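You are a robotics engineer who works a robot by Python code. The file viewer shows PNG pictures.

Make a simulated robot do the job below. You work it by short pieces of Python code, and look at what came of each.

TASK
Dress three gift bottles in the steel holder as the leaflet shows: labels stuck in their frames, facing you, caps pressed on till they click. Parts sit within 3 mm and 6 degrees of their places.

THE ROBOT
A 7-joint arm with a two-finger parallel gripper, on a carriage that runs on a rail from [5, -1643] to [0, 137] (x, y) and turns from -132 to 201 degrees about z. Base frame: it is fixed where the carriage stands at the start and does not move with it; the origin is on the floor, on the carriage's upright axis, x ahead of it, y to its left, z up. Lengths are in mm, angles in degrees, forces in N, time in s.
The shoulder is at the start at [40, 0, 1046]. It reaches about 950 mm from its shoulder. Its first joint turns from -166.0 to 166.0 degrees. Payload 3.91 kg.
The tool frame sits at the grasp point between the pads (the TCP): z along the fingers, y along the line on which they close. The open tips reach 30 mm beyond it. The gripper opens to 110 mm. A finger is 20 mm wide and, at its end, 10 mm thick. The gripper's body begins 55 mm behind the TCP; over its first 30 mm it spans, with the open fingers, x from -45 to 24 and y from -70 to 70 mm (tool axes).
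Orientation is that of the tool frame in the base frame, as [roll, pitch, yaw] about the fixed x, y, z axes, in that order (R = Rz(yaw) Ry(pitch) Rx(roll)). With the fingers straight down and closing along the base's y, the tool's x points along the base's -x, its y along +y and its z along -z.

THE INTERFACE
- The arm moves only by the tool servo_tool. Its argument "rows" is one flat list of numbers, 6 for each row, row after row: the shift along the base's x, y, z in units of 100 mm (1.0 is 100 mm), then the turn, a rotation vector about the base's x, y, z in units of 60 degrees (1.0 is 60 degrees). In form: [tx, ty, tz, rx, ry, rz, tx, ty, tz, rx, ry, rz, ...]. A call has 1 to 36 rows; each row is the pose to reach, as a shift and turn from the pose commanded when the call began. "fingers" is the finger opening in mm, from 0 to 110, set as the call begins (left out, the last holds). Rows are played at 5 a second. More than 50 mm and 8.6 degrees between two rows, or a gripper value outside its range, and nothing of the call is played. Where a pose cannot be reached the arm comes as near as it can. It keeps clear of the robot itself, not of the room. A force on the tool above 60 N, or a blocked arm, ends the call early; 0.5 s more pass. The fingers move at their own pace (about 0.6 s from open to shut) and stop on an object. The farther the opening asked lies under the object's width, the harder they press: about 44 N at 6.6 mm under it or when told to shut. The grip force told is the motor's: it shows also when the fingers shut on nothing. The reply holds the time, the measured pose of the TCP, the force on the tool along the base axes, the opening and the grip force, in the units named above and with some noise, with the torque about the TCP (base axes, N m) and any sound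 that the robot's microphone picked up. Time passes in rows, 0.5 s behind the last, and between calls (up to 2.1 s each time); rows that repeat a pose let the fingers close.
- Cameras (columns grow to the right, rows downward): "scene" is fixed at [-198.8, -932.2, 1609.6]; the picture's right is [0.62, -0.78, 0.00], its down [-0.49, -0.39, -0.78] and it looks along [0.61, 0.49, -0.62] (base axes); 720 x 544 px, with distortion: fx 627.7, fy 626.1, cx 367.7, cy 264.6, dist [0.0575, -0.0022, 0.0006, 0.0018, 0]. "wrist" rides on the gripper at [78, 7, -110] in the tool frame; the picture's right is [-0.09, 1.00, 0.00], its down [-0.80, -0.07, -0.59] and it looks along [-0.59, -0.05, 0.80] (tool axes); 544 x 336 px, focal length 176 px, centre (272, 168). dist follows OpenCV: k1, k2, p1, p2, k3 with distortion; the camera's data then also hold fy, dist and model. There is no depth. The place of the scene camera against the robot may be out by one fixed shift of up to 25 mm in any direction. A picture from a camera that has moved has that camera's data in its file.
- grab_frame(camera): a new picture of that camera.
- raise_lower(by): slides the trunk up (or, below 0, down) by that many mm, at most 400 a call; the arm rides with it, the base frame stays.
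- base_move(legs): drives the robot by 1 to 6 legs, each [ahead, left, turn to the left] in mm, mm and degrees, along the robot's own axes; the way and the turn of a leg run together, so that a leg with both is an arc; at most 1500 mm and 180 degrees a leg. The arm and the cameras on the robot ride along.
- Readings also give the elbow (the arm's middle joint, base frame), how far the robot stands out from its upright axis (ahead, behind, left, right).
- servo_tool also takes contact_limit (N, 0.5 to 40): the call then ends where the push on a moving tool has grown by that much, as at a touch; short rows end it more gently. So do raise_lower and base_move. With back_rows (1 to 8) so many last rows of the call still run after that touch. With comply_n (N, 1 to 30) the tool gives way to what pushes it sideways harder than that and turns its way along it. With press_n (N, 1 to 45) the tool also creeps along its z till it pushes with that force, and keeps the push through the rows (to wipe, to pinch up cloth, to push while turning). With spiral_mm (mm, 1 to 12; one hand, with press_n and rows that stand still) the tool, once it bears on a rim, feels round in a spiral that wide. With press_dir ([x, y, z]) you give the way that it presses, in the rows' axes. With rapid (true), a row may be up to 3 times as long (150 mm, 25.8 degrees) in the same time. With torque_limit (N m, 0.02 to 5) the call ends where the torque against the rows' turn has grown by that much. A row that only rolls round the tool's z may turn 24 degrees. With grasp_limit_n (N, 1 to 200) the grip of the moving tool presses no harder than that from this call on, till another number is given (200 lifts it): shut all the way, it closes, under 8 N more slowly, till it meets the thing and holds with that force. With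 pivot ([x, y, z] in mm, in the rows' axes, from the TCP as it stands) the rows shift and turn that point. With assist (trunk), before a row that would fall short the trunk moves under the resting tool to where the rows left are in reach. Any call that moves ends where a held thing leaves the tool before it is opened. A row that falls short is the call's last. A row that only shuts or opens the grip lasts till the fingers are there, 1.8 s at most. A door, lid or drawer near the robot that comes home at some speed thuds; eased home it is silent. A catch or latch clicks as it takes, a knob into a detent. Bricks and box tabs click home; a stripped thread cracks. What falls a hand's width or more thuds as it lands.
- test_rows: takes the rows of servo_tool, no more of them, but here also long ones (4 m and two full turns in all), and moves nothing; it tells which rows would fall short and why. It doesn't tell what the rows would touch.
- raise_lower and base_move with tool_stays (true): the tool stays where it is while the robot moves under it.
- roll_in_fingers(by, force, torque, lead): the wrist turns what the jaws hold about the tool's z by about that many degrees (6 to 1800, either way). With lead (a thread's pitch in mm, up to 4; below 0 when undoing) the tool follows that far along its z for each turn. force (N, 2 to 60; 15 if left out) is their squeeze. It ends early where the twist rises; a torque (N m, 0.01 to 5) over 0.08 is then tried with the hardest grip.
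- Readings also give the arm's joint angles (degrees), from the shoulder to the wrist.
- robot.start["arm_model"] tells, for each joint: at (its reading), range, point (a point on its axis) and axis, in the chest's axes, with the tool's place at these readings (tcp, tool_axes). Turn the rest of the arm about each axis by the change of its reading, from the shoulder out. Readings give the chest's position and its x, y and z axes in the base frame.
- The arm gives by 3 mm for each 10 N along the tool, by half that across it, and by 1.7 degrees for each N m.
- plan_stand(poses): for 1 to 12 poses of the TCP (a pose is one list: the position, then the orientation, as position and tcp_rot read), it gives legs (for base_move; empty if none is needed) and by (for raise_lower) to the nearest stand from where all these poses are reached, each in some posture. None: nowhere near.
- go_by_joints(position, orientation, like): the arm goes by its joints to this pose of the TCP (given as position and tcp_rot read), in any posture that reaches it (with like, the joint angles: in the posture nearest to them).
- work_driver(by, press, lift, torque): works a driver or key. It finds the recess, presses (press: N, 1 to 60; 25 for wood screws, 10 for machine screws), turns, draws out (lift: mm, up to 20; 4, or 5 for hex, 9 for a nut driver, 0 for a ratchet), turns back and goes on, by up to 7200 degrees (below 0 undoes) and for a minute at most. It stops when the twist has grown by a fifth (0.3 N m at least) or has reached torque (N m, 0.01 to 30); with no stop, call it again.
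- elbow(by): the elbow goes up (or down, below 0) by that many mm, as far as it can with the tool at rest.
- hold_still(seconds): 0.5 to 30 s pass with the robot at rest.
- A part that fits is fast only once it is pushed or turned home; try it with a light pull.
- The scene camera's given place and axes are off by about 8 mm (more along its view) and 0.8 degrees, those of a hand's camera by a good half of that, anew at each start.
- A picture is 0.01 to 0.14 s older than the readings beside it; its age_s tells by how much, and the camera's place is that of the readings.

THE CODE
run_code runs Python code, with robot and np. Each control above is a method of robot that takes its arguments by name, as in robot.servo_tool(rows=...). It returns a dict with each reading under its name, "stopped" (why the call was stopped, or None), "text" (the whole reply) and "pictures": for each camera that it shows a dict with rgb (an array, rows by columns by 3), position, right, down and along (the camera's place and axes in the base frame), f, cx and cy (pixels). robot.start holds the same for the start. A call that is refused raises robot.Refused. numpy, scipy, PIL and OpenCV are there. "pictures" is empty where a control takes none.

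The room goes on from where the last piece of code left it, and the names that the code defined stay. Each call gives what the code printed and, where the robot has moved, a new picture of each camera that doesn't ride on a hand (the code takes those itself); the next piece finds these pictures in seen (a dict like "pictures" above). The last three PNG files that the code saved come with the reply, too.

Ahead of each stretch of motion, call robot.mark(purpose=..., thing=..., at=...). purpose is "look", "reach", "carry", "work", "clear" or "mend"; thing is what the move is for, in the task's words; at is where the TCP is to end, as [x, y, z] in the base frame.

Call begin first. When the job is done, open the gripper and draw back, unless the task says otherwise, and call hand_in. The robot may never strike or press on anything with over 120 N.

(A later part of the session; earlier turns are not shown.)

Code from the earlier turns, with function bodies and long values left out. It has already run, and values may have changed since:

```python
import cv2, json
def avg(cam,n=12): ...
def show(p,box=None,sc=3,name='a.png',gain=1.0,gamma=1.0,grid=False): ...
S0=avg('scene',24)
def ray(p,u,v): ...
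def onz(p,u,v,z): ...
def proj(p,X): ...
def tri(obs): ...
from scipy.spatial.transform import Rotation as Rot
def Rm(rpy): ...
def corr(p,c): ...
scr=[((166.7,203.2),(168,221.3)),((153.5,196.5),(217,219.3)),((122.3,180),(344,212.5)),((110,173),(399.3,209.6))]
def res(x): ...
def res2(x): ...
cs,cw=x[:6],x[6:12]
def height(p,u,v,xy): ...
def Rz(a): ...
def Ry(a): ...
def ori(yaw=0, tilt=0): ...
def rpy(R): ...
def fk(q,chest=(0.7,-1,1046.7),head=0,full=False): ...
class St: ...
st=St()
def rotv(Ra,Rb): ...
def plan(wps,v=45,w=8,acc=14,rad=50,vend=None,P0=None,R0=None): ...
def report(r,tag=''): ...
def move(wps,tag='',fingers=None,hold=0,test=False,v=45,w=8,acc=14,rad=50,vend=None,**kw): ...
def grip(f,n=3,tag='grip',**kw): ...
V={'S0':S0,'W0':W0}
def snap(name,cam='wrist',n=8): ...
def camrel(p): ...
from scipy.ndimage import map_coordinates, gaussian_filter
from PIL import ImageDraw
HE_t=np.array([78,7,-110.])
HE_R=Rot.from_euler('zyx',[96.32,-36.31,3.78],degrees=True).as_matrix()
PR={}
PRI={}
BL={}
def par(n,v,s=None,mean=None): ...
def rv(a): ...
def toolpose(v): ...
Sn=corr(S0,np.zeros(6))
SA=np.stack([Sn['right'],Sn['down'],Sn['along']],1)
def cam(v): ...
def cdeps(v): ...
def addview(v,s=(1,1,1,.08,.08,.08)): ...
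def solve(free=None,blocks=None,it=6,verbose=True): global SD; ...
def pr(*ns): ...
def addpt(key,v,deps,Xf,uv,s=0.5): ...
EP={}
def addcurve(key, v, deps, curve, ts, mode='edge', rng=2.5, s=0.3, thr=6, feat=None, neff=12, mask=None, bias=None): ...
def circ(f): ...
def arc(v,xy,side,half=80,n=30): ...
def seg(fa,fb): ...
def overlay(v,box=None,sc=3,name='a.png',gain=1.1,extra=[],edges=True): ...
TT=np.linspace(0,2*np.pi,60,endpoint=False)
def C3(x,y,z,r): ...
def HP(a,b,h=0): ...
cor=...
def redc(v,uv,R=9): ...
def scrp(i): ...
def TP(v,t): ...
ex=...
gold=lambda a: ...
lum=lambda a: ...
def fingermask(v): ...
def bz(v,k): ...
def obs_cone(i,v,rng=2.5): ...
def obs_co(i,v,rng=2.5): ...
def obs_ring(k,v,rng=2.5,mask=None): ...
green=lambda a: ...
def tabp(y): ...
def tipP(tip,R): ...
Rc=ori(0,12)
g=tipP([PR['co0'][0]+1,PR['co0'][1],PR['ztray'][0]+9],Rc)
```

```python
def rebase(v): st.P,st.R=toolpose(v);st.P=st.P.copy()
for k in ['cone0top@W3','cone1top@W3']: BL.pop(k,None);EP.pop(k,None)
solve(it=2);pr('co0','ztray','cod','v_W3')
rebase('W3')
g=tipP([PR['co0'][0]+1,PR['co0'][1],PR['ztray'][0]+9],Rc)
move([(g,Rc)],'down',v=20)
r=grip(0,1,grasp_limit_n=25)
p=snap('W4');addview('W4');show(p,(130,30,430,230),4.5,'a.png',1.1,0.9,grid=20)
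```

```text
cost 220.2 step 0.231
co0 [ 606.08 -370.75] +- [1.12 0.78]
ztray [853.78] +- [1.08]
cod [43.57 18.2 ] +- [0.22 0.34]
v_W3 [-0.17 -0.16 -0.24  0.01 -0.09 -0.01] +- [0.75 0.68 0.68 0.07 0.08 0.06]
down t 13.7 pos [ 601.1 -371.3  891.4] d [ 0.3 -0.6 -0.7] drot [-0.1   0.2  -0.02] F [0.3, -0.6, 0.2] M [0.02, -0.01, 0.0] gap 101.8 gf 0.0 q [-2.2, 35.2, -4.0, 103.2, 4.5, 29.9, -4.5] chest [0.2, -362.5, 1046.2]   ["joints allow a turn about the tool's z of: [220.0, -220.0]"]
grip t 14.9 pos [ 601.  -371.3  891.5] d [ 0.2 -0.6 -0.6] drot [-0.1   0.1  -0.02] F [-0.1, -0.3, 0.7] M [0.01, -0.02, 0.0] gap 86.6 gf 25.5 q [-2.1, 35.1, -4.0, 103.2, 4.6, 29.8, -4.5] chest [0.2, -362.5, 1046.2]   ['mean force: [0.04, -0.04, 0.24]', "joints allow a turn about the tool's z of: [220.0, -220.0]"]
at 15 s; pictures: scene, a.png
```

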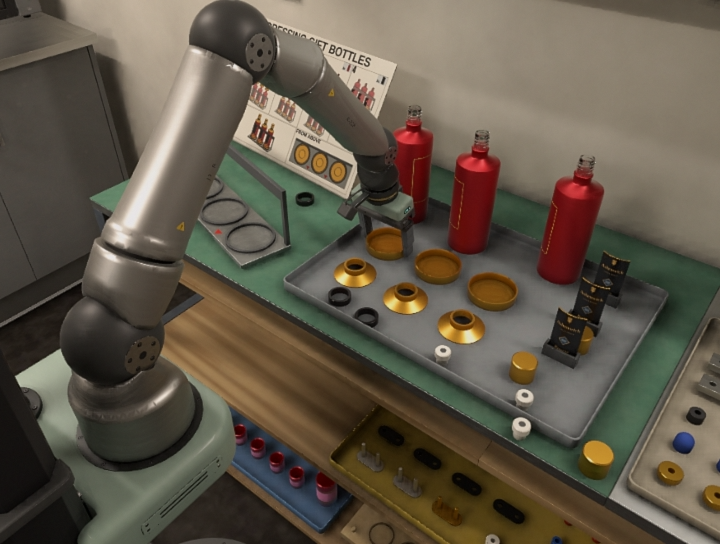

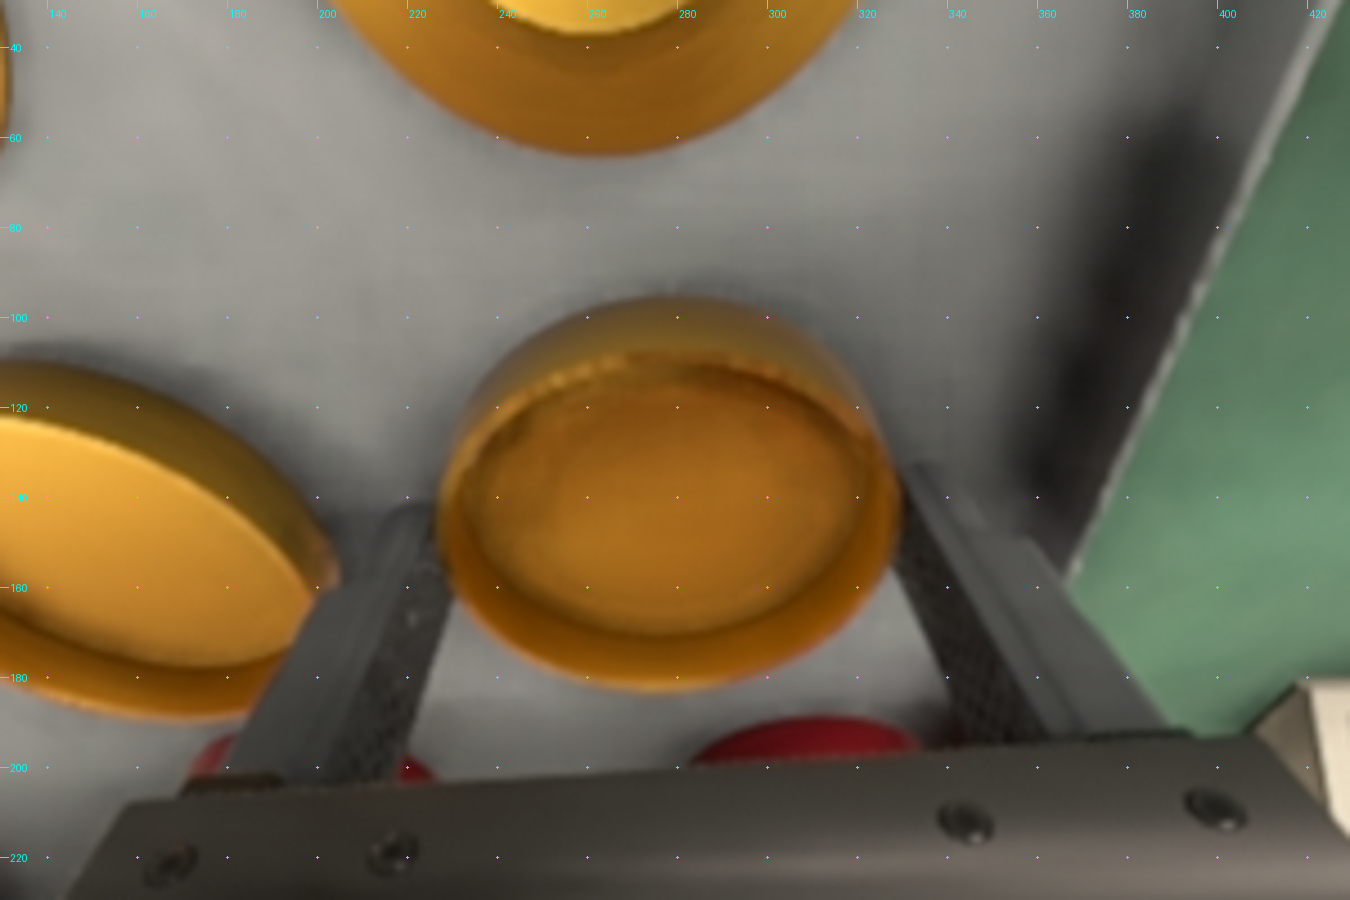

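```python
def held_co(v,R0):
    # coaster base centre in the tool frame; its axis is upright when the tool has orientation R0
    n='held_'+v;ax=R0.T@np.array([0,0,1.]);e1=R0.T@np.array([1.,0,0]);e2=R0.T@np.array([0,1.,0])
    par(n,np.array([0,0,30])+R0.T@np.array([-1,0,-9.]),[3,1,1.5])
    def cv(h):
        def c(t):
            P,R=toolpose(v);return P+(PR[n]+h()*ax+PR['cod'][0]*(np.cos(t)[:,None]*e1+np.sin(t)[:,None]*e2))@R.T
        return c
    for rng in(3,1.5):
        addcurve(n+'top',v,[n,'cod'],cv(lambda:PR['cod'][1]),np.radians(np.linspace(-95,95,40)),'edge',rng,feat=gold,bias='b_gold_wrist')
        addcurve(n+'near',v,[n,'cod'],cv(lambda:.5),np.radians(np.linspace(125,235,30)),'edge',rng,feat=gold,bias='b_gold_wrist',neff=3,s=.6,thr=3)
        solve(free=[n],verbose=False)
    pr(n);return PR[n]
for rng in(3,1.5):
    obs_co(1,'W4',rng);obs_co(2,'W4',rng);obs_co(2,'W3',rng)
    addcurve('cone0base','W4',['cone0','ztray','coned'],circ(lambda:(*PR['cone0'],PR['ztray'][0]+.5,PR['coned'][0])),np.radians(np.linspace(-70,70,30)),'edge',rng,feat=gold,bias='b_gold_wrist')
    solve(free=['v_W4'])
hc=held_co('W4',Rc);print(TP('W4',hc),PR['co0'],PR['ztray']);pr('v_W4')
yawH=PR['H'][2];Rh=ori(yawH,12)
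tgt=HP(0,PR['Hd'][0])-Rh@hc;print(tgt)
pre=HP(-18,PR['Hd'][0],28)-Rh@hc
wps=[(st.P+[0,0,55],Rc),([400,-300,960],ori(-5,12)),(HP(-70,-60,95),Rh),(HP(-55,PR['Hd'][0],85),Rh),(pre,Rh)]
move(wps,test=True,rad=80)
robot.mark(purpose='carry',thing='first coaster',at=tgt.tolist())
move(wps,'carry',rad=80)
p=snap('W5');addview('W5');show(p,None,2.6,'a.png',1.1,0.9,grid=20)
```

```text
cost 30.6 step 0.005
cost 25.1 step 0.01
held_W4 [ 1.490e+00 -3.000e-02  3.956e+01] +- [0.31 0.13 0.33]
[ 606.05710723 -369.76451654  853.54010212] [ 606.08396518 -370.74598147] [853.780839]
v_W4 [-1.67  1.71  1.05 -0.11 -0.04 -0.01] +- 
[505.73355146  76.07498476 900.11026829]
 19 rows every row is in reach
carry t 19.2 pos [489.9  81.4 927.8] d [ 1.5  0.5 -0.3] drot [-0.07  0.12 -0.03] F [0.4, 0.1, 0.1] M [-0.02, -0.01, 0.01] gap 86.6 gf 25.3 q [-49.1, 43.6, -1.5, 80.0, -12.5, 51.8, 70.9] chest [0.2, -362.5, 1046.2]   ["joints allow a turn about the tool's z of: [140.0, -270.0]"]
at 19 s; pictures: scene, a.png
```

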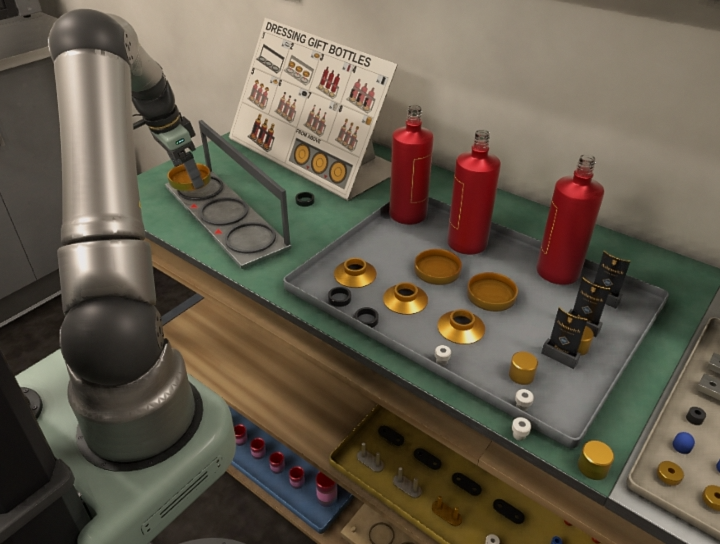

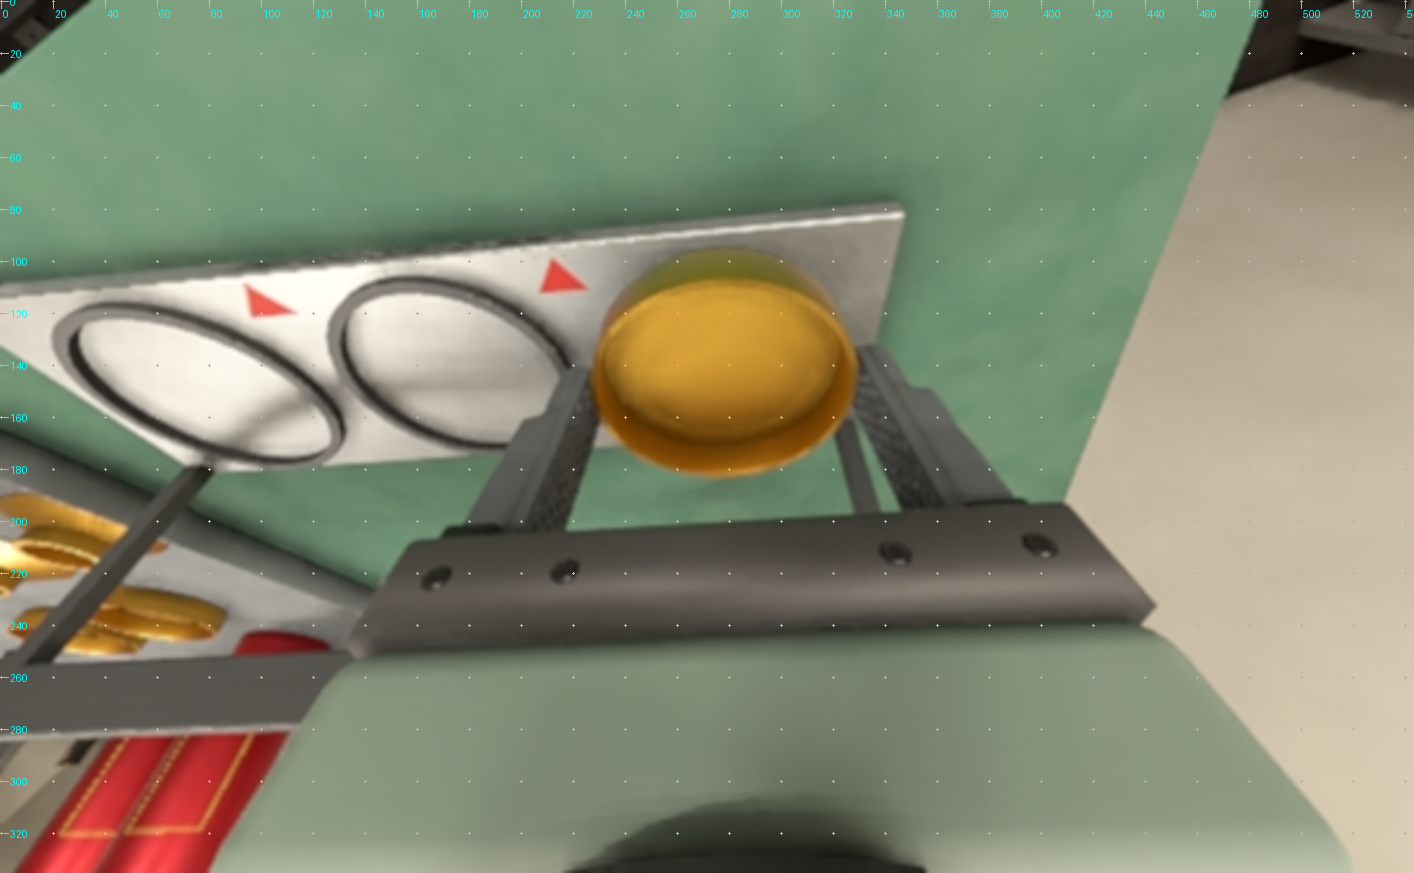

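```python
def andm(*ms): return lambda U:np.all([m(U) for m in ms if m is not None],0)
def boxm(x0,y0,x1,y1): return lambda U:~((U[:,0]>x0)&(U[:,0]<x1)&(U[:,1]>y0)&(U[:,1]<y1))
def obs_ring_close(k,v,rng=2,mask=None):
    m=andm(fingermask(v),mask);xy=HP(0,k*PR['Hd'][0]);D=['H','Hd','Hr']
    cc=lambda h,j:circ(lambda:(*HP(0,k*PR['Hd'][0],PR['Hr'][2]*h),PR['Hr'][j]))
    addcurve('rg%dfo'%k,v,D,cc(1,1),arc(v,xy,'far',80),'up',rng,feat=lum,mask=m,thr=5,neff=5)
    addcurve('rg%dno'%k,v,D,cc(0,1),arc(v,xy,'near',80),'up',rng,feat=lum,mask=m,thr=5,neff=5)
    addcurve('rg%dfi'%k,v,D,cc(0,0),arc(v,xy,'far',80),'dn',rng,feat=lum,mask=m,thr=5,neff=5)
    addcurve('rg%dni'%k,v,D,cc(1,0),arc(v,xy,'near',80),'dn',rng,feat=lum,mask=m,thr=5,neff=5)
def obs_tri(v,ks=(-1,1),R=9):
    for k in ks:
        f=lambda k=k:HP(PR['Ht'][0],k*PR['Ht'][1]);uv=proj(cam(v),f())[0];addpt('tri%d'%k,v,['H','Ht'],f,redc(v,uv,R),0.3)
def obs_plate(v,rng=2,mask=None,which='FBLR'):
    m=andm(fingermask(v),mask,lambda U:U[:,0]>-1);ts=np.linspace(.03,.97,40)
    for k,a,b in [('F','FR','FL'),('B','BR','BL'),('L','FL','BL'),('R','FR','BR')]:
        if k in which: addcurve('pl'+k,v,['H','Hd'],seg(cor[a],cor[b]),ts,'edge',rng,feat=green,mask=m,thr=3,neff=4)
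obs_tri('W5',R=11);solve(free=['v_W5']);pr('v_W5')
mk=boxm(222,88,335,188)
for rng in(2,1.3):
    for k in(-1,0): obs_ring_close(k,'W5',rng,mk)
    obs_plate('W5',rng,mk,'BL');obs_plate('W2',rng,None,'B');obs_plate('S2',rng,None,'BL')
    solve(it=3)
pr('cs','cw','pp','H','Hd','Hr','Ht','ztray','cod','v_W2','v_W3','v_W4','v_W5')
hc=held_co('W5',Rh)
overlay('W5',(0,60,380,200),4,'a.png',extra=[C3(*HP(0,PR['Hd'][0],5),44.6)])
```

```text
cost 5.9 step 0.006
v_W5 [-1.53 -1.03 -0.89 -0.    0.01  0.02] +- [0.28 0.46 0.53 0.08 0.08 0.07]
cost 289.0 step 0.059
cost 286.3 step 0.003
cs [ 0.05 13.23 -3.88 -0.09  1.12  0.03] +- [1.82 1.3  2.32 0.07 0.09 0.07]
cw [ 1.5  -4.8   3.35 -0.44 -0.23 -0.1 ] +- [0.52 0.15 0.68 0.1  0.08 0.07]
pp [-0.76 -0.53 -0.28 -0.27] +- [0.22 0.26 0.3  0.3 ]
H [482.92 -35.96 -15.75 861.04] +- [0.87 0.68 0.1  0.83]
Hd [114.86 179.08  54.83  54.61] +- [0.25 0.49 0.62 0.25]
Hr [44.64 49.01  5.14] +- [0.13 0.13 0.19]
Ht [-41.86  57.5 ] +- [0.17 0.22]
ztray [853.47] +- [0.82]
cod [43.82 18.39] +- [0.16 0.24]
v_W2 [ 0.23 -0.03  0.41  0.05  0.1   0.03] +- [0.49 0.52 0.49 0.04 0.06 0.04]
v_W3 [ 0.68 -0.54 -0.12 -0.06 -0.11 -0.03] +- [0.54 0.52 0.51 0.06 0.07 0.05]
v_W4 [-0.49  1.04  0.89 -0.03 -0.04 -0.01] +- [0.55 0.53 0.55 0.06 0.07 0.06]
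v_W5 [-0.42 -0.18 -0.4   0.   -0.07  0.04] +- [0.74 0.86 0.62 0.06 0.07 0.06]
held_W5 [ 1.6   0.06 39.34] +- [0.3  0.14 0.33]
at 19 s; pictures: a.png
```

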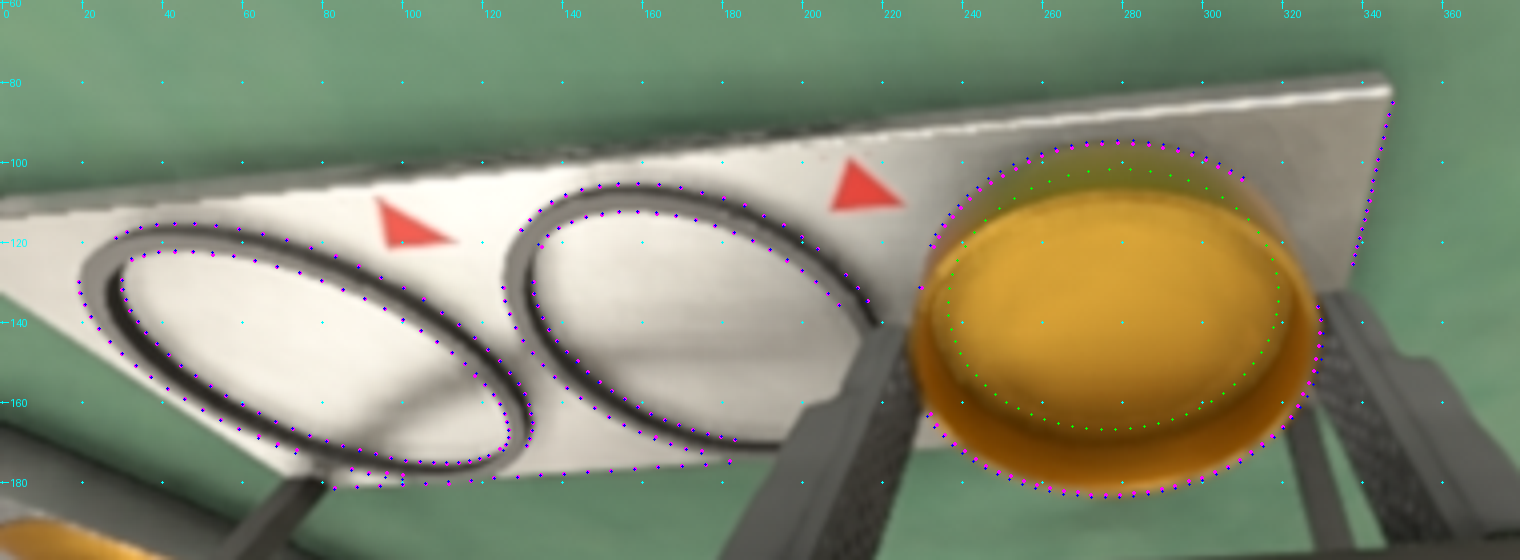

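```python
rebase('W5');yawH=PR['H'][2];Rh=ori(yawH,12);pitch=PR['Hd'][0]
move([(HP(0,pitch,18)-Rh@hc,Rh),(HP(0,pitch,-1.5)-Rh@hc,Rh)],'set',v=12,rad=10,contact_limit=4)
r=st.last;print('base at',np.array(r['position'])+Rm(r['tcp_rot'])@hc-HP(0,pitch))
p=snap('W6');addview('W6');show(p,(130,50,430,230),4.5,'a.png',1.1,0.9,grid=20)
```

```text
set t 21.5 pos [508.3  76.1 900.2] d [0. 0. 0.] drot [0. 0. 0.] F [-0.2, 0.0, -0.8] M [0.0, 0.0, -0.04] gap 86.6 gf 25.6 q [-47.6, 47.1, -1.7, 78.2, -12.4, 49.7, 69.7] chest [0.2, -362.5, 1046.2] STOP: stopped in row 4: the force on the tool changed by as much as was asked; the commanded pose now lies on the row's line, as far along as the tool got ["joints allow a turn about the tool's z of: [140.0, -270.0]", "stopped in row 4: the force on the tool changed by as much as was asked; the commanded pose now lies on the row's line, as far along as the tool got"]
base at [ 0.56752567 -0.26924871  0.34205524]
at 22 s; pictures: scene, a.png
```

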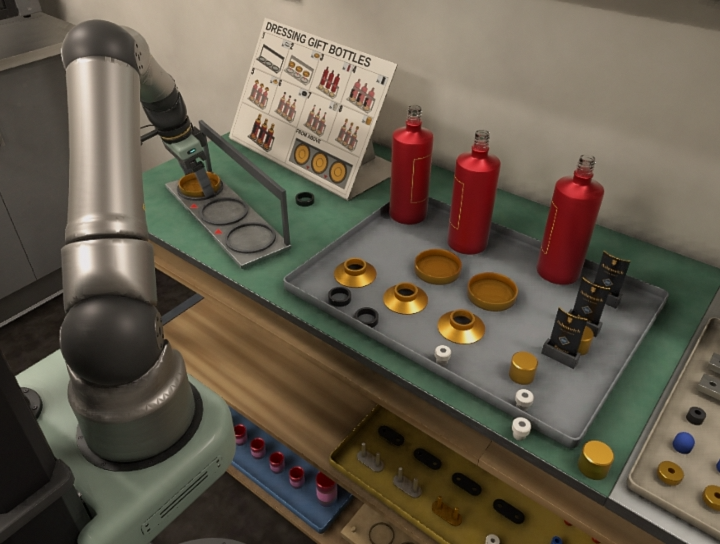

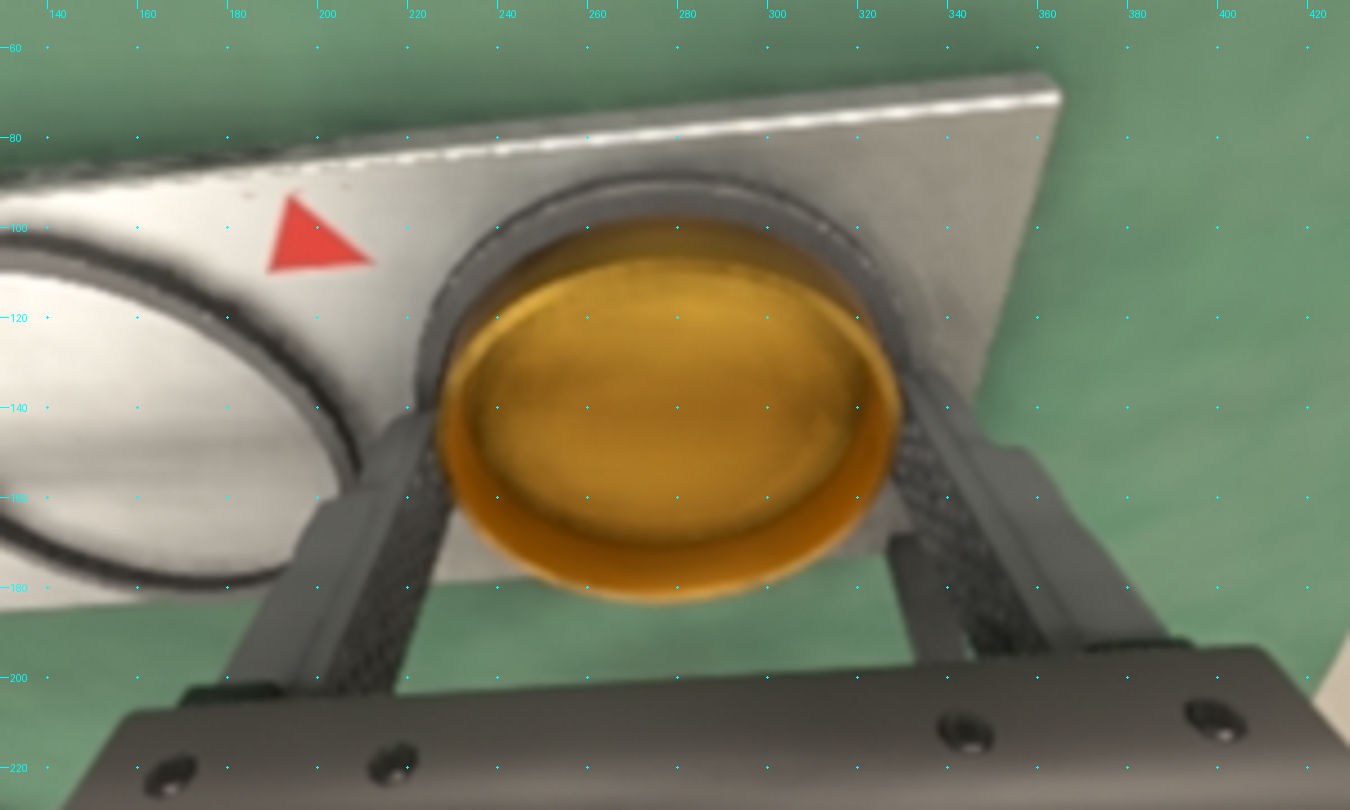

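```python
def move(wps,tag='',fingers=None,hold=0,wait=0,test=False,v=45,w=8,acc=14,rad=50,vend=None,**kw):
    rows,P,R=plan(wps,v,w,acc,rad,vend)
    if hold: rows=np.vstack([rows]+[rows[-1:]]*hold)
    if wait: rows=np.vstack([np.zeros((wait,6)),rows])
    if test:
        idx=np.unique(np.linspace(0,len(rows)-1,min(36,len(rows))).round().astype(int))
        t=robot.test_rows(rows=rows[idx].ravel().tolist());print(tag,len(rows),'rows',t['text']);return t
    assert len(rows)<=36,len(rows)
    if fingers is not None: kw['fingers']=float(fingers)
    r=robot.servo_tool(rows=rows.ravel().tolist(),**kw)
    if r['stopped']: st.P=np.array(r['position']);st.R=Rm(r['tcp_rot'])
    else: st.P,st.R=P,R
    report(r,tag);return r
def report(r,tag=''):
    st.last=r;P=np.array(r['position']);R=Rm(r['tcp_rot'])
    st.log.append((tag,st.P.copy(),st.R.copy(),r))
    extra=[l for l in r['text'].split('\n') if not any(l.startswith(k) for k in ['time_s','position','tcp_rot','force:','moment','finger_gap','gripper_force','joint','elbow','trunk travel','robot x','stands out','chest','stopped in'])]
    print(tag,'t',r['time_s'],P,'d',(P-st.P).round(1),'dr',rotv(st.R,R).round(1),'F',r['force'],'M',r['moment'],'gap',r['finger_gap'],'gf',r['gripper_force'],'q',np.round(r['joint angles']).astype(int).tolist(),'STOP:'+r['stopped'][:110] if r['stopped'] else '',extra or '')
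def mark(pu,th,at): robot.mark(purpose=pu,thing=th,at=[round(float(a),1) for a in at])
up=HP(-45,pitch,90)
mark('clear','first coaster',up)
move([(st.P+[0,0,25],Rh),(up,Rh)],'clear',fingers=102,wait=2,rad=20)
def co_g(i): return tipP([PR['co%d'%i][0]+1,PR['co%d'%i][1],PR['ztray'][0]+9],Rc)
mark('reach','second coaster',co_g(1))
move([([385,-270,960],ori(-5,12)),(co_g(1)+[-25,10,70],Rc),(co_g(1)+[-3,0,30],Rc)],'pre co1',rad=[150,40])
p=snap('W7');addview('W7')
def obs_conebase(i,v,rng=2,side='far',half=70):
    n='cone%d'%i
    addcurve(n+'base',v,[n,'ztray','coned'],circ(lambda:(*PR[n],PR['ztray'][0]+.5,PR['coned'][0])),np.radians(np.linspace(-half,half,30)),'edge',rng,feat=gold,bias='b_gold_wrist',mask=fingermask(v))
for rng in(3,1.5):
    obs_co(1,'W7',rng);obs_co(2,'W7',rng)
    for i in range(3): obs_conebase(i,'W7',rng)
    solve(free=['v_W7'])
pr('v_W7');overlay('W7',None,2.6,'a.png')
```

```text
clear t 23.6 [469.6  88.1 950.8] d [-1.2  1.3 -0.2] dr [-0.  -0.1 -0.2] F [0.0, 1.0, -0.5] M [-0.04, 0.02, -0.01] gap 101.6 gf 0.1 q [-51, 41, -2, 81, -12, 54, 73]  
pre co1 t 27.6 [ 598.5 -486.2  920.9] d [-0.9  0.3 -0.9] dr [ 0.1  0.1 -0.1] F [0.5, 0.6, -0.4] M [-0.03, 0.01, -0.03] gap 101.6 gf 0.0 q [11, 34, -4, 100, 9, 35, -20]  
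cost 48.2 step 0.003
cost 42.3 step 0.006
v_W7 [ 0.22 -0.79  0.39  0.   -0.17 -0.  ] +- [0.09 0.1  0.09 0.05 0.06 0.03]
at 28 s; pictures: scene, a.png
```

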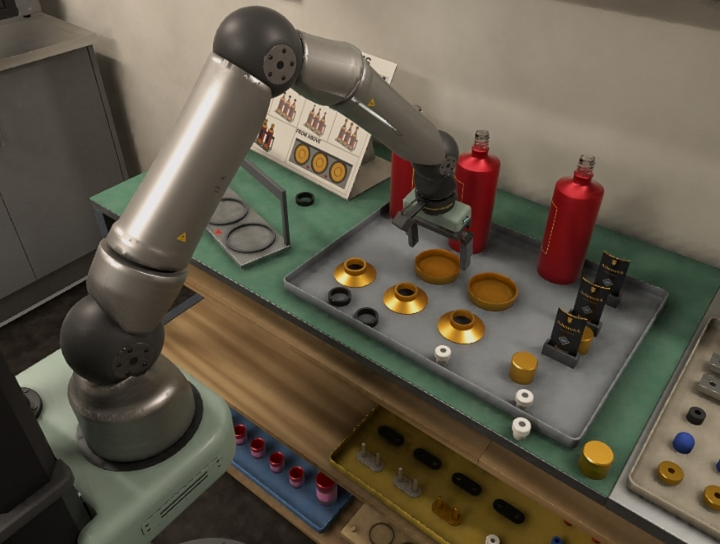

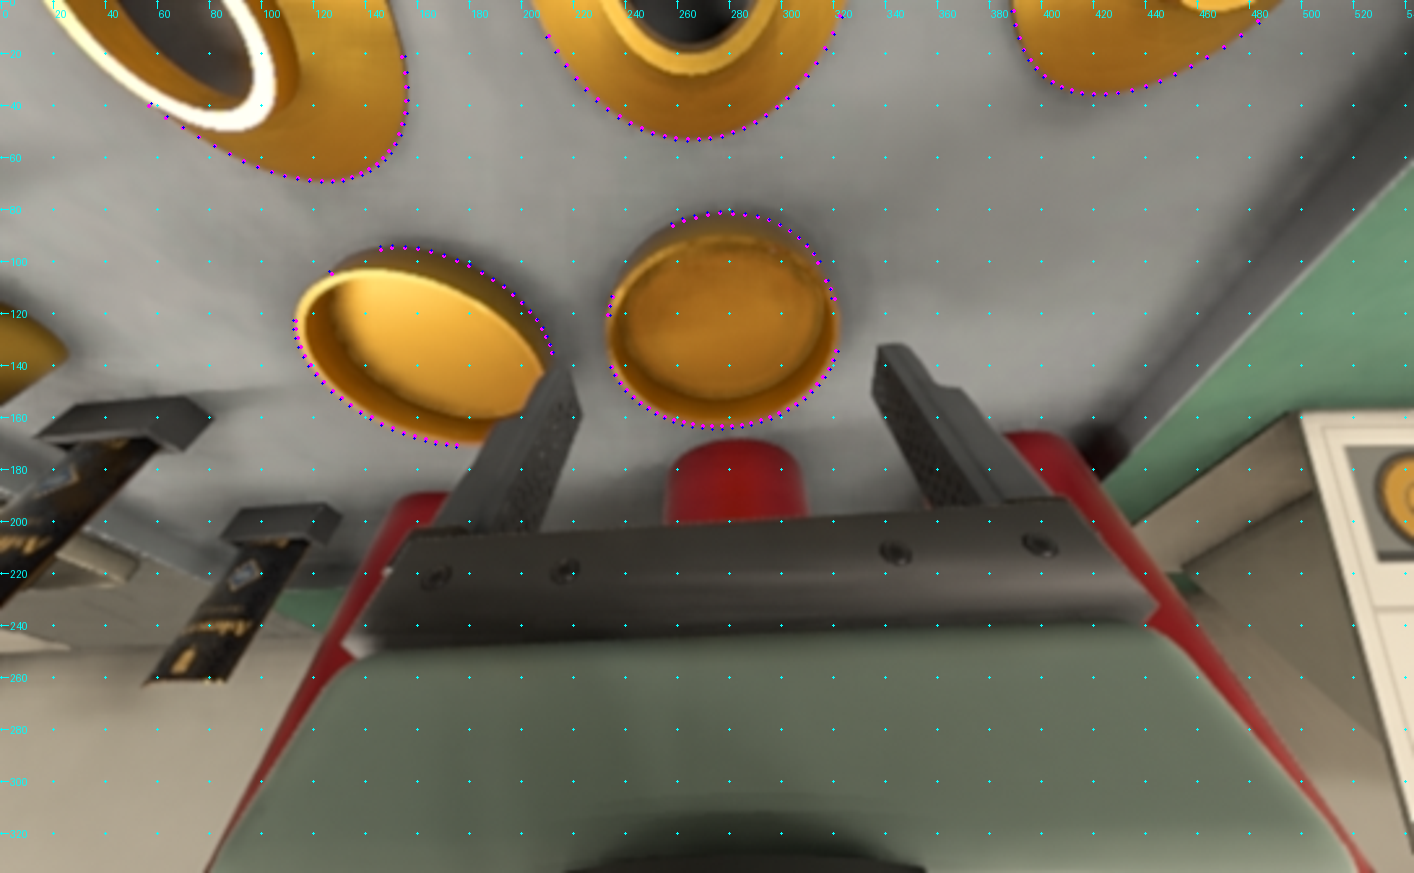

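```python
rebase('W7')
move([(co_g(1),Rc)],'down',v=20)
grip(0,1,grasp_limit_n=25)
snap('W8');addview('W8');hc=held_co('W8',Rc)
mark('carry','second coaster',HP(0,0)-Rh@hc)
wps=[(st.P+[0,0,55],Rc),([395,-300,960],ori(-5,12)),(HP(-60,-25,90),Rh),(HP(-16,0,26)-Rh@hc,Rh)]
move(wps,'carry',rad=[40,120,50])
snap('W9');addview('W9')
obs_tri('W9',R=12);solve(free=['v_W9'])
for rng in(2,1.3):
    obs_ring_close(-1,'W9',rng,mk);obs_plate('W9',rng,mk,'L');solve(free=['v_W9'])
pr('v_W9');hc=held_co('W9',Rh);overlay('W9',(0,40,544,220),2.7,'a.png')
```

```text
down t 28.7 [ 601.5 -483.8  892.1] d [-0.9  2.7  0.3] dr [ 0.1 -0.  -0.2] F [-0.7, 0.4, 0.7] M [0.0, -0.01, 0.0] gap 101.6 gf 0.1 q [11, 37, -3, 100, 9, 32, -20]  
grip t 29.8 [ 601.6 -483.9  892.1] d [-0.8  2.6  0.3] dr [ 0.  -0.  -0.1] F [0.5, 0.5, 0.1] M [0.03, -0.03, -0.01] gap 86.4 gf 25.4 q [11, 37, -3, 100, 9, 32, -20]  ['mean force: [0.07, 0.18, 0.07]']
held_W8 [ 2.54 -0.15 40.22] +- [0.3  0.13 0.33]
carry t 33.9 [460.5 -31.6 926.1] d [-1.4 -1.7 -0.8] dr [ 0.1 -0.1 -0.1] F [0.3, -0.8, -0.2] M [0.01, 0.01, 0.02] gap 86.4 gf 25.6 q [-44, 31, -2, 104, -14, 39, 68]  
cost 0.9 step 0.001
cost 17.4 step 0.007
cost 14.1 step 0.002
v_W9 [ 0.32  0.89 -0.03  0.08 -0.03  0.03] +- [0.16 0.19 0.11 0.05 0.07 0.06]
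held_W9 [ 2.83  0.1  39.99] +- [0.3  0.14 0.33]
at 34 s; pictures: scene, a.png
```

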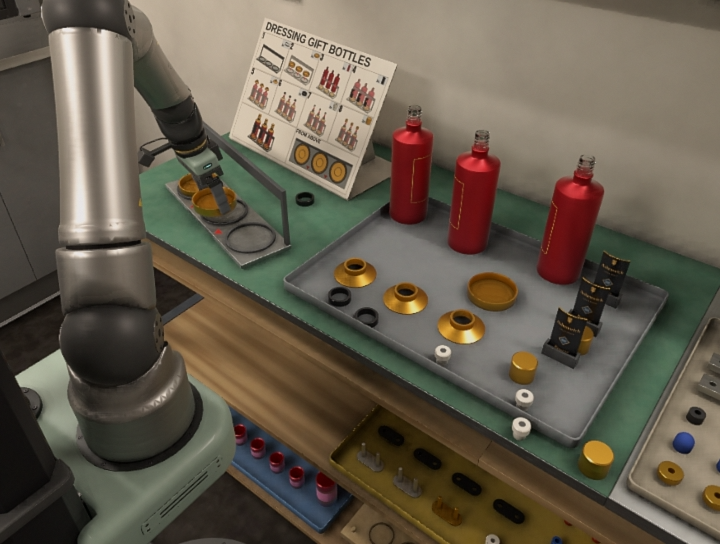

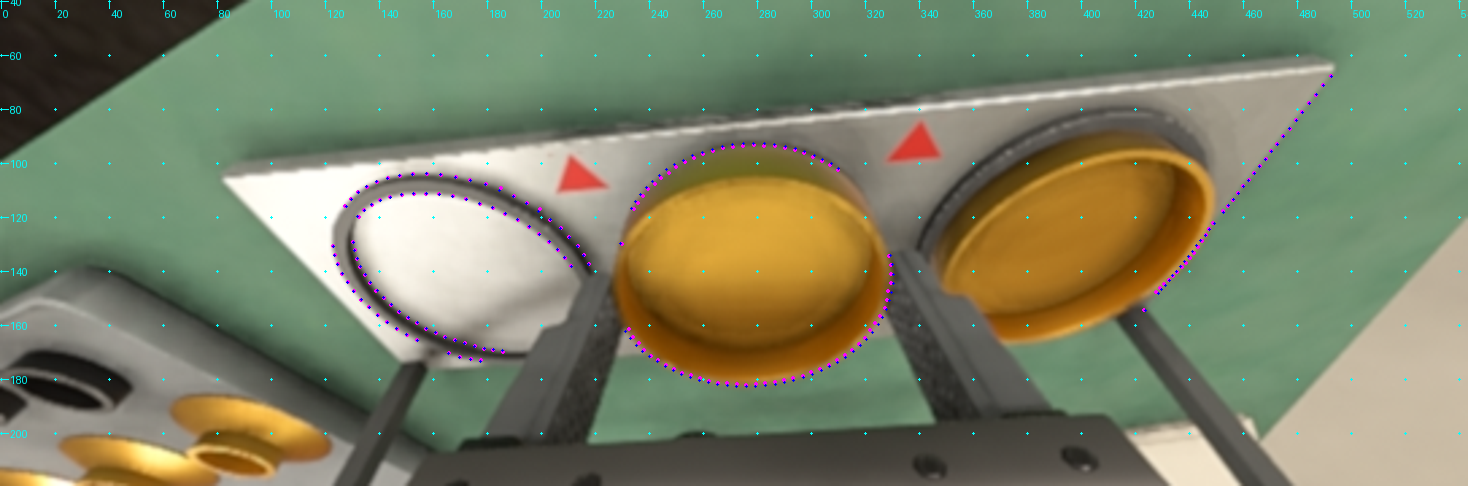

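```python
rebase('W9')
move([(HP(0,0,17)-Rh@hc,Rh),(HP(0,0,-1.5)-Rh@hc,Rh)],'set',v=12,rad=10,contact_limit=4)
r=st.last;print('base at',np.array(r['position'])+Rm(r['tcp_rot'])@hc-HP(0,0))
p=snap('W10');addview('W10');show(p,(130,50,430,230),4,'a.png',1.1,0.9,grid=20)
obs_tri('W10',R=14);obs_ring_close(-1,'W10',3,mk);solve(free=['v_W10']);obs_ring_close(-1,'W10',1.5,mk);solve(free=['v_W10']);print(TP('W10',hc)-HP(0,0))
def compare(vs):
    for v in vs:
        P,R=toolpose(v);p=V[v];r=[l[3] for l in st.log if np.allclose(l[3]['position'],p['read'][0])][-1]
        F,_=fk(r['joint angles'],r['chest position'])
        print(v,'read',(p['read'][0]-P).round(1),'cam',(p['position']-p['read'][1]@HE_t-P).round(1),'fk',(F-P).round(1),'cmd',(p['cmd'][0]-P).round(1))
compare(['W1','W2','W3','W4','W5','W7','W9','W10'])
```

```text
set t 36.1 [476.9 -32.9 900.3] d [0. 0. 0.] dr [0. 0. 0.] F [-0.8, -1.0, 0.7] M [-0.06, 0.01, -0.01] gap 86.4 gf 25.4 q [-43, 35, -3, 102, -14, 37, 67] STOP:stopped in row 4: the force on the tool changed by as much as was asked; the commanded pose now lies on the ro 
base at [-0.57217549  1.68884483 -0.44423999]
cost 17.1 step 0.002
cost 10.9 step 0.002
[ 0.26194864  1.35221653 -0.1496473 ]
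W1 read [-0.   0.1  0.9] cam [-1.   0.2 -2.1] fk [ 0.1 -1.4  0.4] cmd [1.2 0.  0.6]
W2 read [-0.2  0.  -0.4] cam [-0.3  0.9 -3.1] fk [-1.3 -0.8 -0.8] cmd [ 0.2  0.3 -0.4]
W3 read [-0.7  0.5  0.1] cam [-1.5 -0.1 -1.2] fk [-1.  -1.8 -0.3] cmd [-0.4 -0.  -1.5]
W4 read [ 0.5 -1.  -0.9] cam [ 0.5  0.8 -1.8] fk [-0.5 -1.7 -0.6] cmd [ 0.3 -0.5 -0.3]
W5 read [0.4 0.2 0.4] cam [-1.  -0.1 -1.8] fk [-1.1 -1.1 -0.2] cmd [-1.1 -0.3  0.7]
W7 read [-0.2  0.8 -0.4] cam [ 0.9 -0.6 -1.1] fk [-0.9 -1.4 -0.3] cmd [0.7 0.5 0.5]
W9 read [-0.3 -0.9  0. ] cam [-0.6 -0.5 -2.6] fk [-0.3 -1.1 -0.7] cmd [1.1 0.8 0.9]
W10 read [-0.8  0.3 -0.3] cam [-0.9 -0.  -1.8] fk [-0.9 -1.4 -0.7] cmd [-0.8  0.3 -0.3]
at 36 s; pictures: scene, a.png
```

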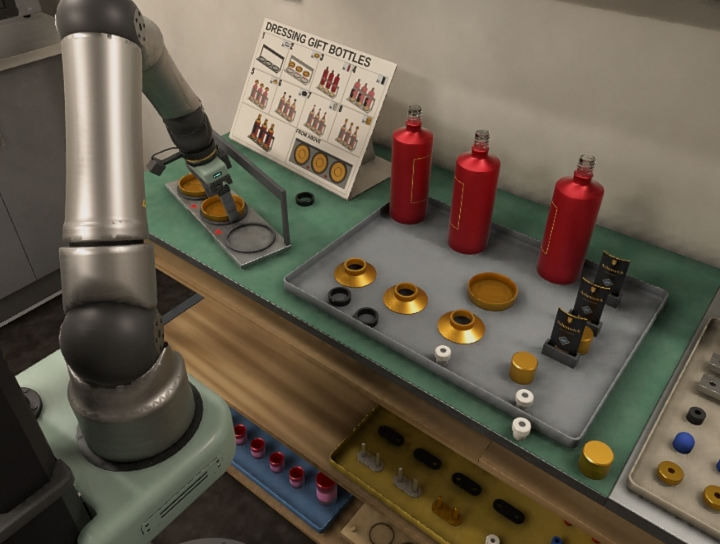

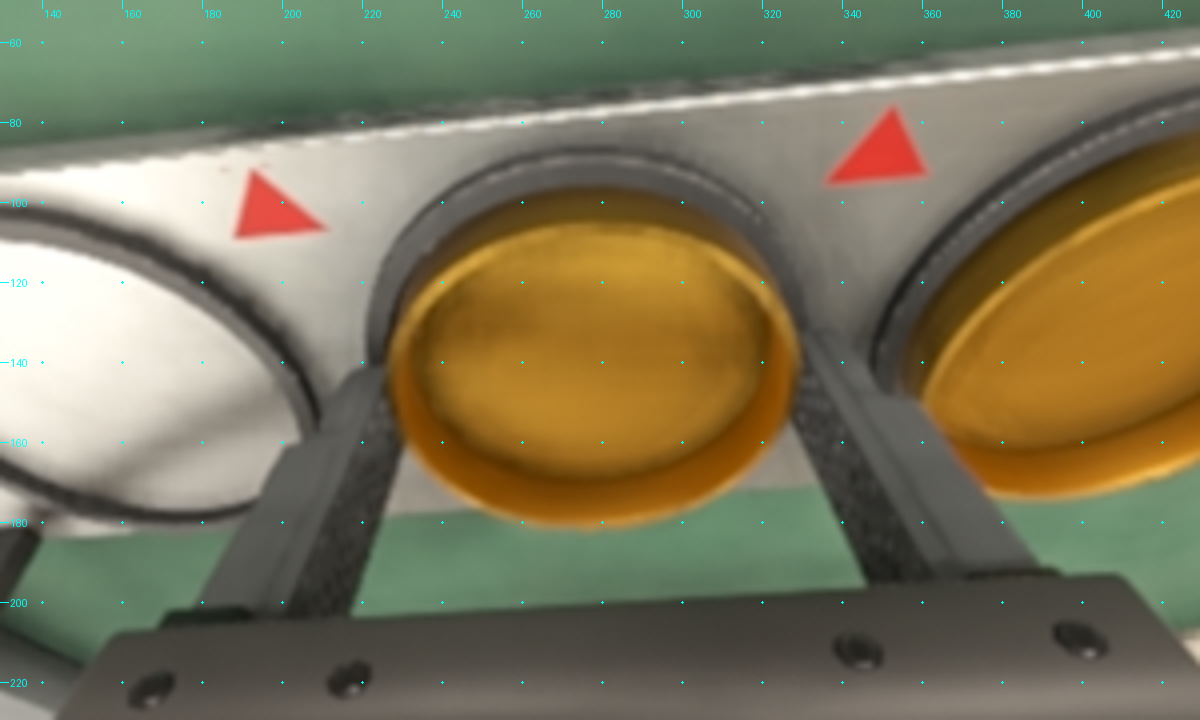

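```python
FKO=np.array([0.8,1.35,0.45])
def est(r=None):
    r=r or st.last;F,R=fk(r['joint angles'],r['chest position'])
    return 0.75*(F+FKO)+0.25*np.array(r['position'])
for tag,P,R,r in st.log: print(tag,(est(r)-P).round(1),r['joint angles'])
st.P=est()
up=HP(-45,0,90)
mark('clear','second coaster',up)
move([(st.P+[0,0,25],Rh),(up,Rh)],'clear',fingers=102,wait=2,rad=20)
mark('reach','third coaster',co_g(2))
move([([385,-290,960],ori(-5,12)),(co_g(2)+[-30,25,70],Rc),(co_g(2)+[-2,0,25],Rc),(co_g(2),Rc)],'co2',rad=[150,40,15],vend=(20,14))
print(est()-st.P)
snap('W11');addview('W11');show(V['W11'],None,2.6,'a.png',1.1,0.9,grid=20)
```

```text
a [-0.5 -0.1  0.3] [26.6, 20.6, -28.3, 97.8, 25.6, 57.1, -65.3]
base [-2.3 -2.1 -1.4] [-3.7, -5.6, -6.0, 128.1, -0.1, 42.7, -2.3]
pre co0 [ 0.  -0.2  1.6] [-2.5, 30.9, -4.6, 102.8, 4.1, 34.5, -4.2]
down [-0.4  0.6 -0.9] [-2.2, 35.2, -4.0, 103.2, 4.5, 29.9, -4.5]
grip [ 0.  -0.1 -0. ] [-2.1, 35.1, -4.0, 103.2, 4.6, 29.8, -4.5]
carry [ 1.   0.6 -0.4] [-49.1, 43.6, -1.5, 80.0, -12.5, 51.8, 70.9]
set [ 0.2  0.8 -0.1] [-47.6, 47.1, -1.7, 78.2, -12.4, 49.7, 69.7]
clear [-1.   1.4 -0.4] [-51.1, 40.8, -1.8, 81.2, -12.2, 53.6, 72.7]
pre co1 [-0.8 -0.4 -0.5] [10.9, 33.8, -3.8, 99.6, 8.7, 35.4, -20.3]
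down [-0.9  1.6  0.7] [11.0, 36.8, -3.3, 99.8, 9.0, 32.1, -20.4]
grip [-0.8  1.6  0.7] [11.0, 36.8, -3.3, 99.8, 9.0, 32.1, -20.4]
carry [-0.8 -0.8 -1. ] [-44.0, 31.0, -2.5, 103.8, -14.0, 39.4, 68.2]
set [ 0.5 -0.3  0.1] [-42.8, 34.7, -2.8, 102.2, -14.1, 37.2, 67.2]
clear t 38.2 [437.9 -23.7 949.9] d [-1.7  0.  -1.1] dr [-0.3  0.1 -0. ] F [-0.1, -0.3, -0.6] M [-0.01, -0.03, 0.01] gap 101.5 gf 0.1 q [-46, 28, -2, 105, -14, 43, 70]  
co2 t 42.5 [ 602.7 -601.   892.5] d [-0.   0.3  0.7] dr [-0.3  0.2 -0.1] F [0.4, 0.4, -0.5] M [-0.01, 0.03, -0.01] gap 101.5 gf 0.1 q [22, 42, -5, 91, 13, 38, -34]  
[-0.37341556  0.15448304  0.35666347]
at 42 s; pictures: scene, a.png
```

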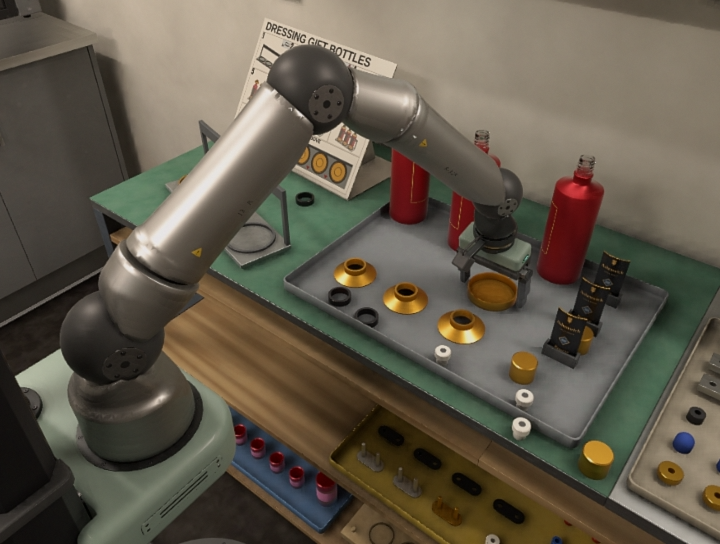

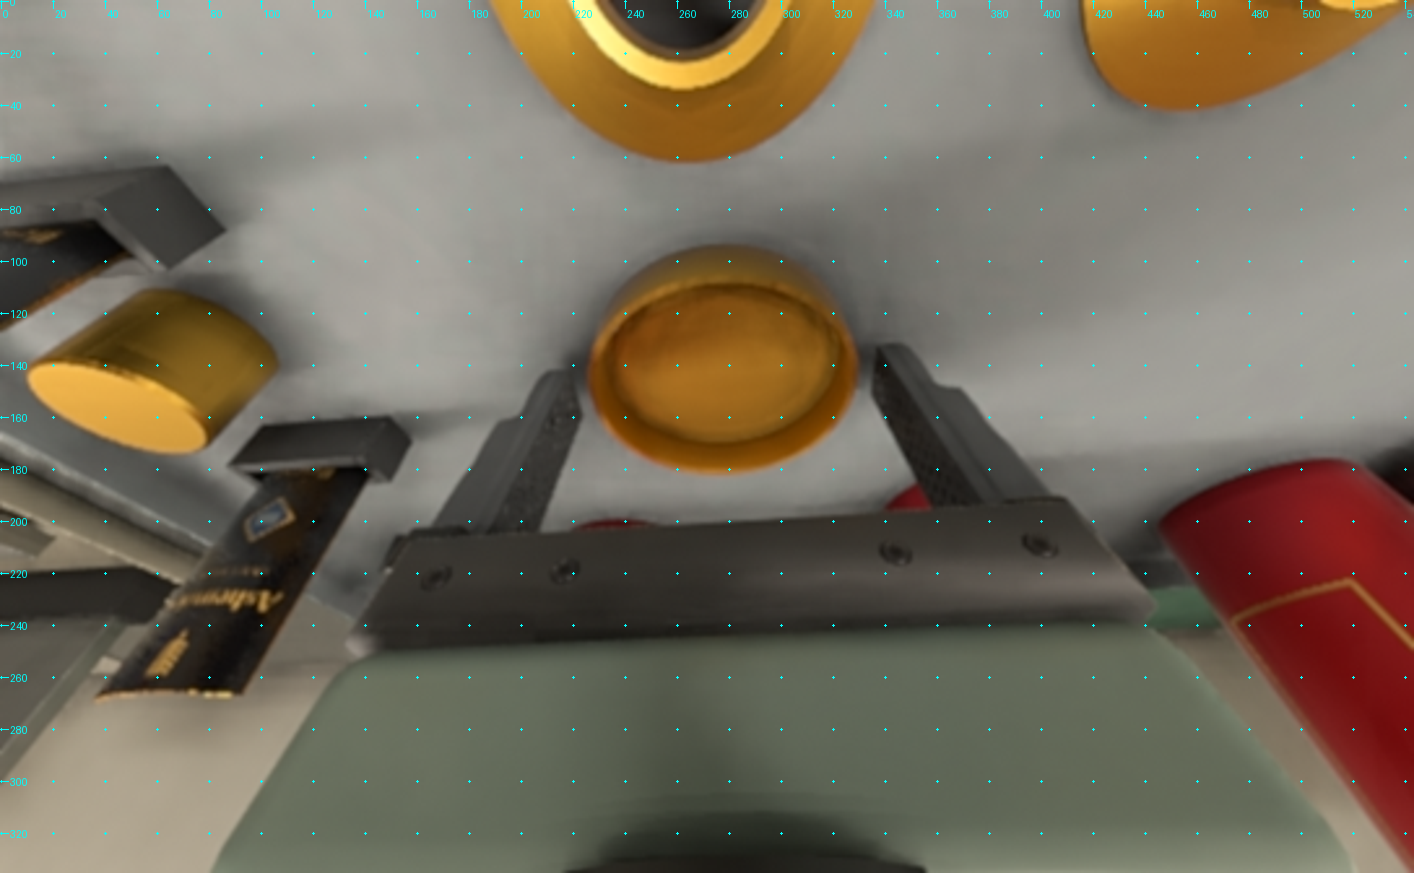

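```python
for rng in(3,1.5):
    obs_co(2,'W11',rng)
    for i in(1,2): obs_conebase(i,'W11',rng,half=55)
    solve(free=['v_W11'],verbose=False)
grip(0,1,grasp_limit_n=25)
snap('W12');addview('W12');hc=held_co('W12',Rc)
mark('carry','third coaster',HP(0,-pitch)-Rh@hc)
wps=[(st.P+[0,0,55],Rc),([395,-330,955],ori(-8,12)),(HP(-65,-pitch-10,88),Rh),(HP(-16,-pitch,24)-Rh@hc,Rh)]
move(wps,'carry',rad=[40,120,50])
snap('W13');addview('W13')
obs_tri('W13',R=12);solve(free=['v_W13'])
for rng in(2,1.3):
    obs_plate('W13',rng,mk,'R');solve(free=['v_W13'])
pr('v_W13');hc=held_co('W13',Rh);overlay('W13',(0,40,544,220),2.7,'a.png')
print(toolpose('W13')[0]-st.P,est()-st.P)
```

```text
grip t 43.6 [ 602.7 -601.1  892.4] d [-0.   0.2  0.6] dr [-0.2  0.2  0.4] F [-0.1, -1.0, 0.3] M [-0.02, 0.01, 0.03] gap 86.4 gf 25.6 q [22, 42, -4, 91, 13, 38, -34]  ['mean force: [0.06, 0.04, 0.01]']
held_W12 [ 2.55e+00 -1.00e-02  3.97e+01] +- [0.31 0.14 0.34]
carry t 47.7 [ 431.  -138.8  923.5] d [ 0.2  1.8 -0.9] dr [-0.1  0.2  0.3] F [0.4, -0.3, 0.0] M [0.01, -0.01, 0.03] gap 86.4 gf 25.7 q [-37, 21, -4, 122, -15, 31, 62]  
cost 0.9 step 0.001
cost 3.0 step 0.005
cost 3.0 step 0.008
v_W13 [ 0.64  0.04  0.05  0.04 -0.01  0.01] +- [0.25 0.19 0.23 0.07 0.08 0.07]
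held_W13 [ 3.13 -0.08 38.86] +- [0.29 0.14 0.33]
[ 0.84504654  1.81988567 -0.85408521] [ 0.24431978  1.79167258 -0.94439254]
at 48 s; pictures: scene, a.png
```

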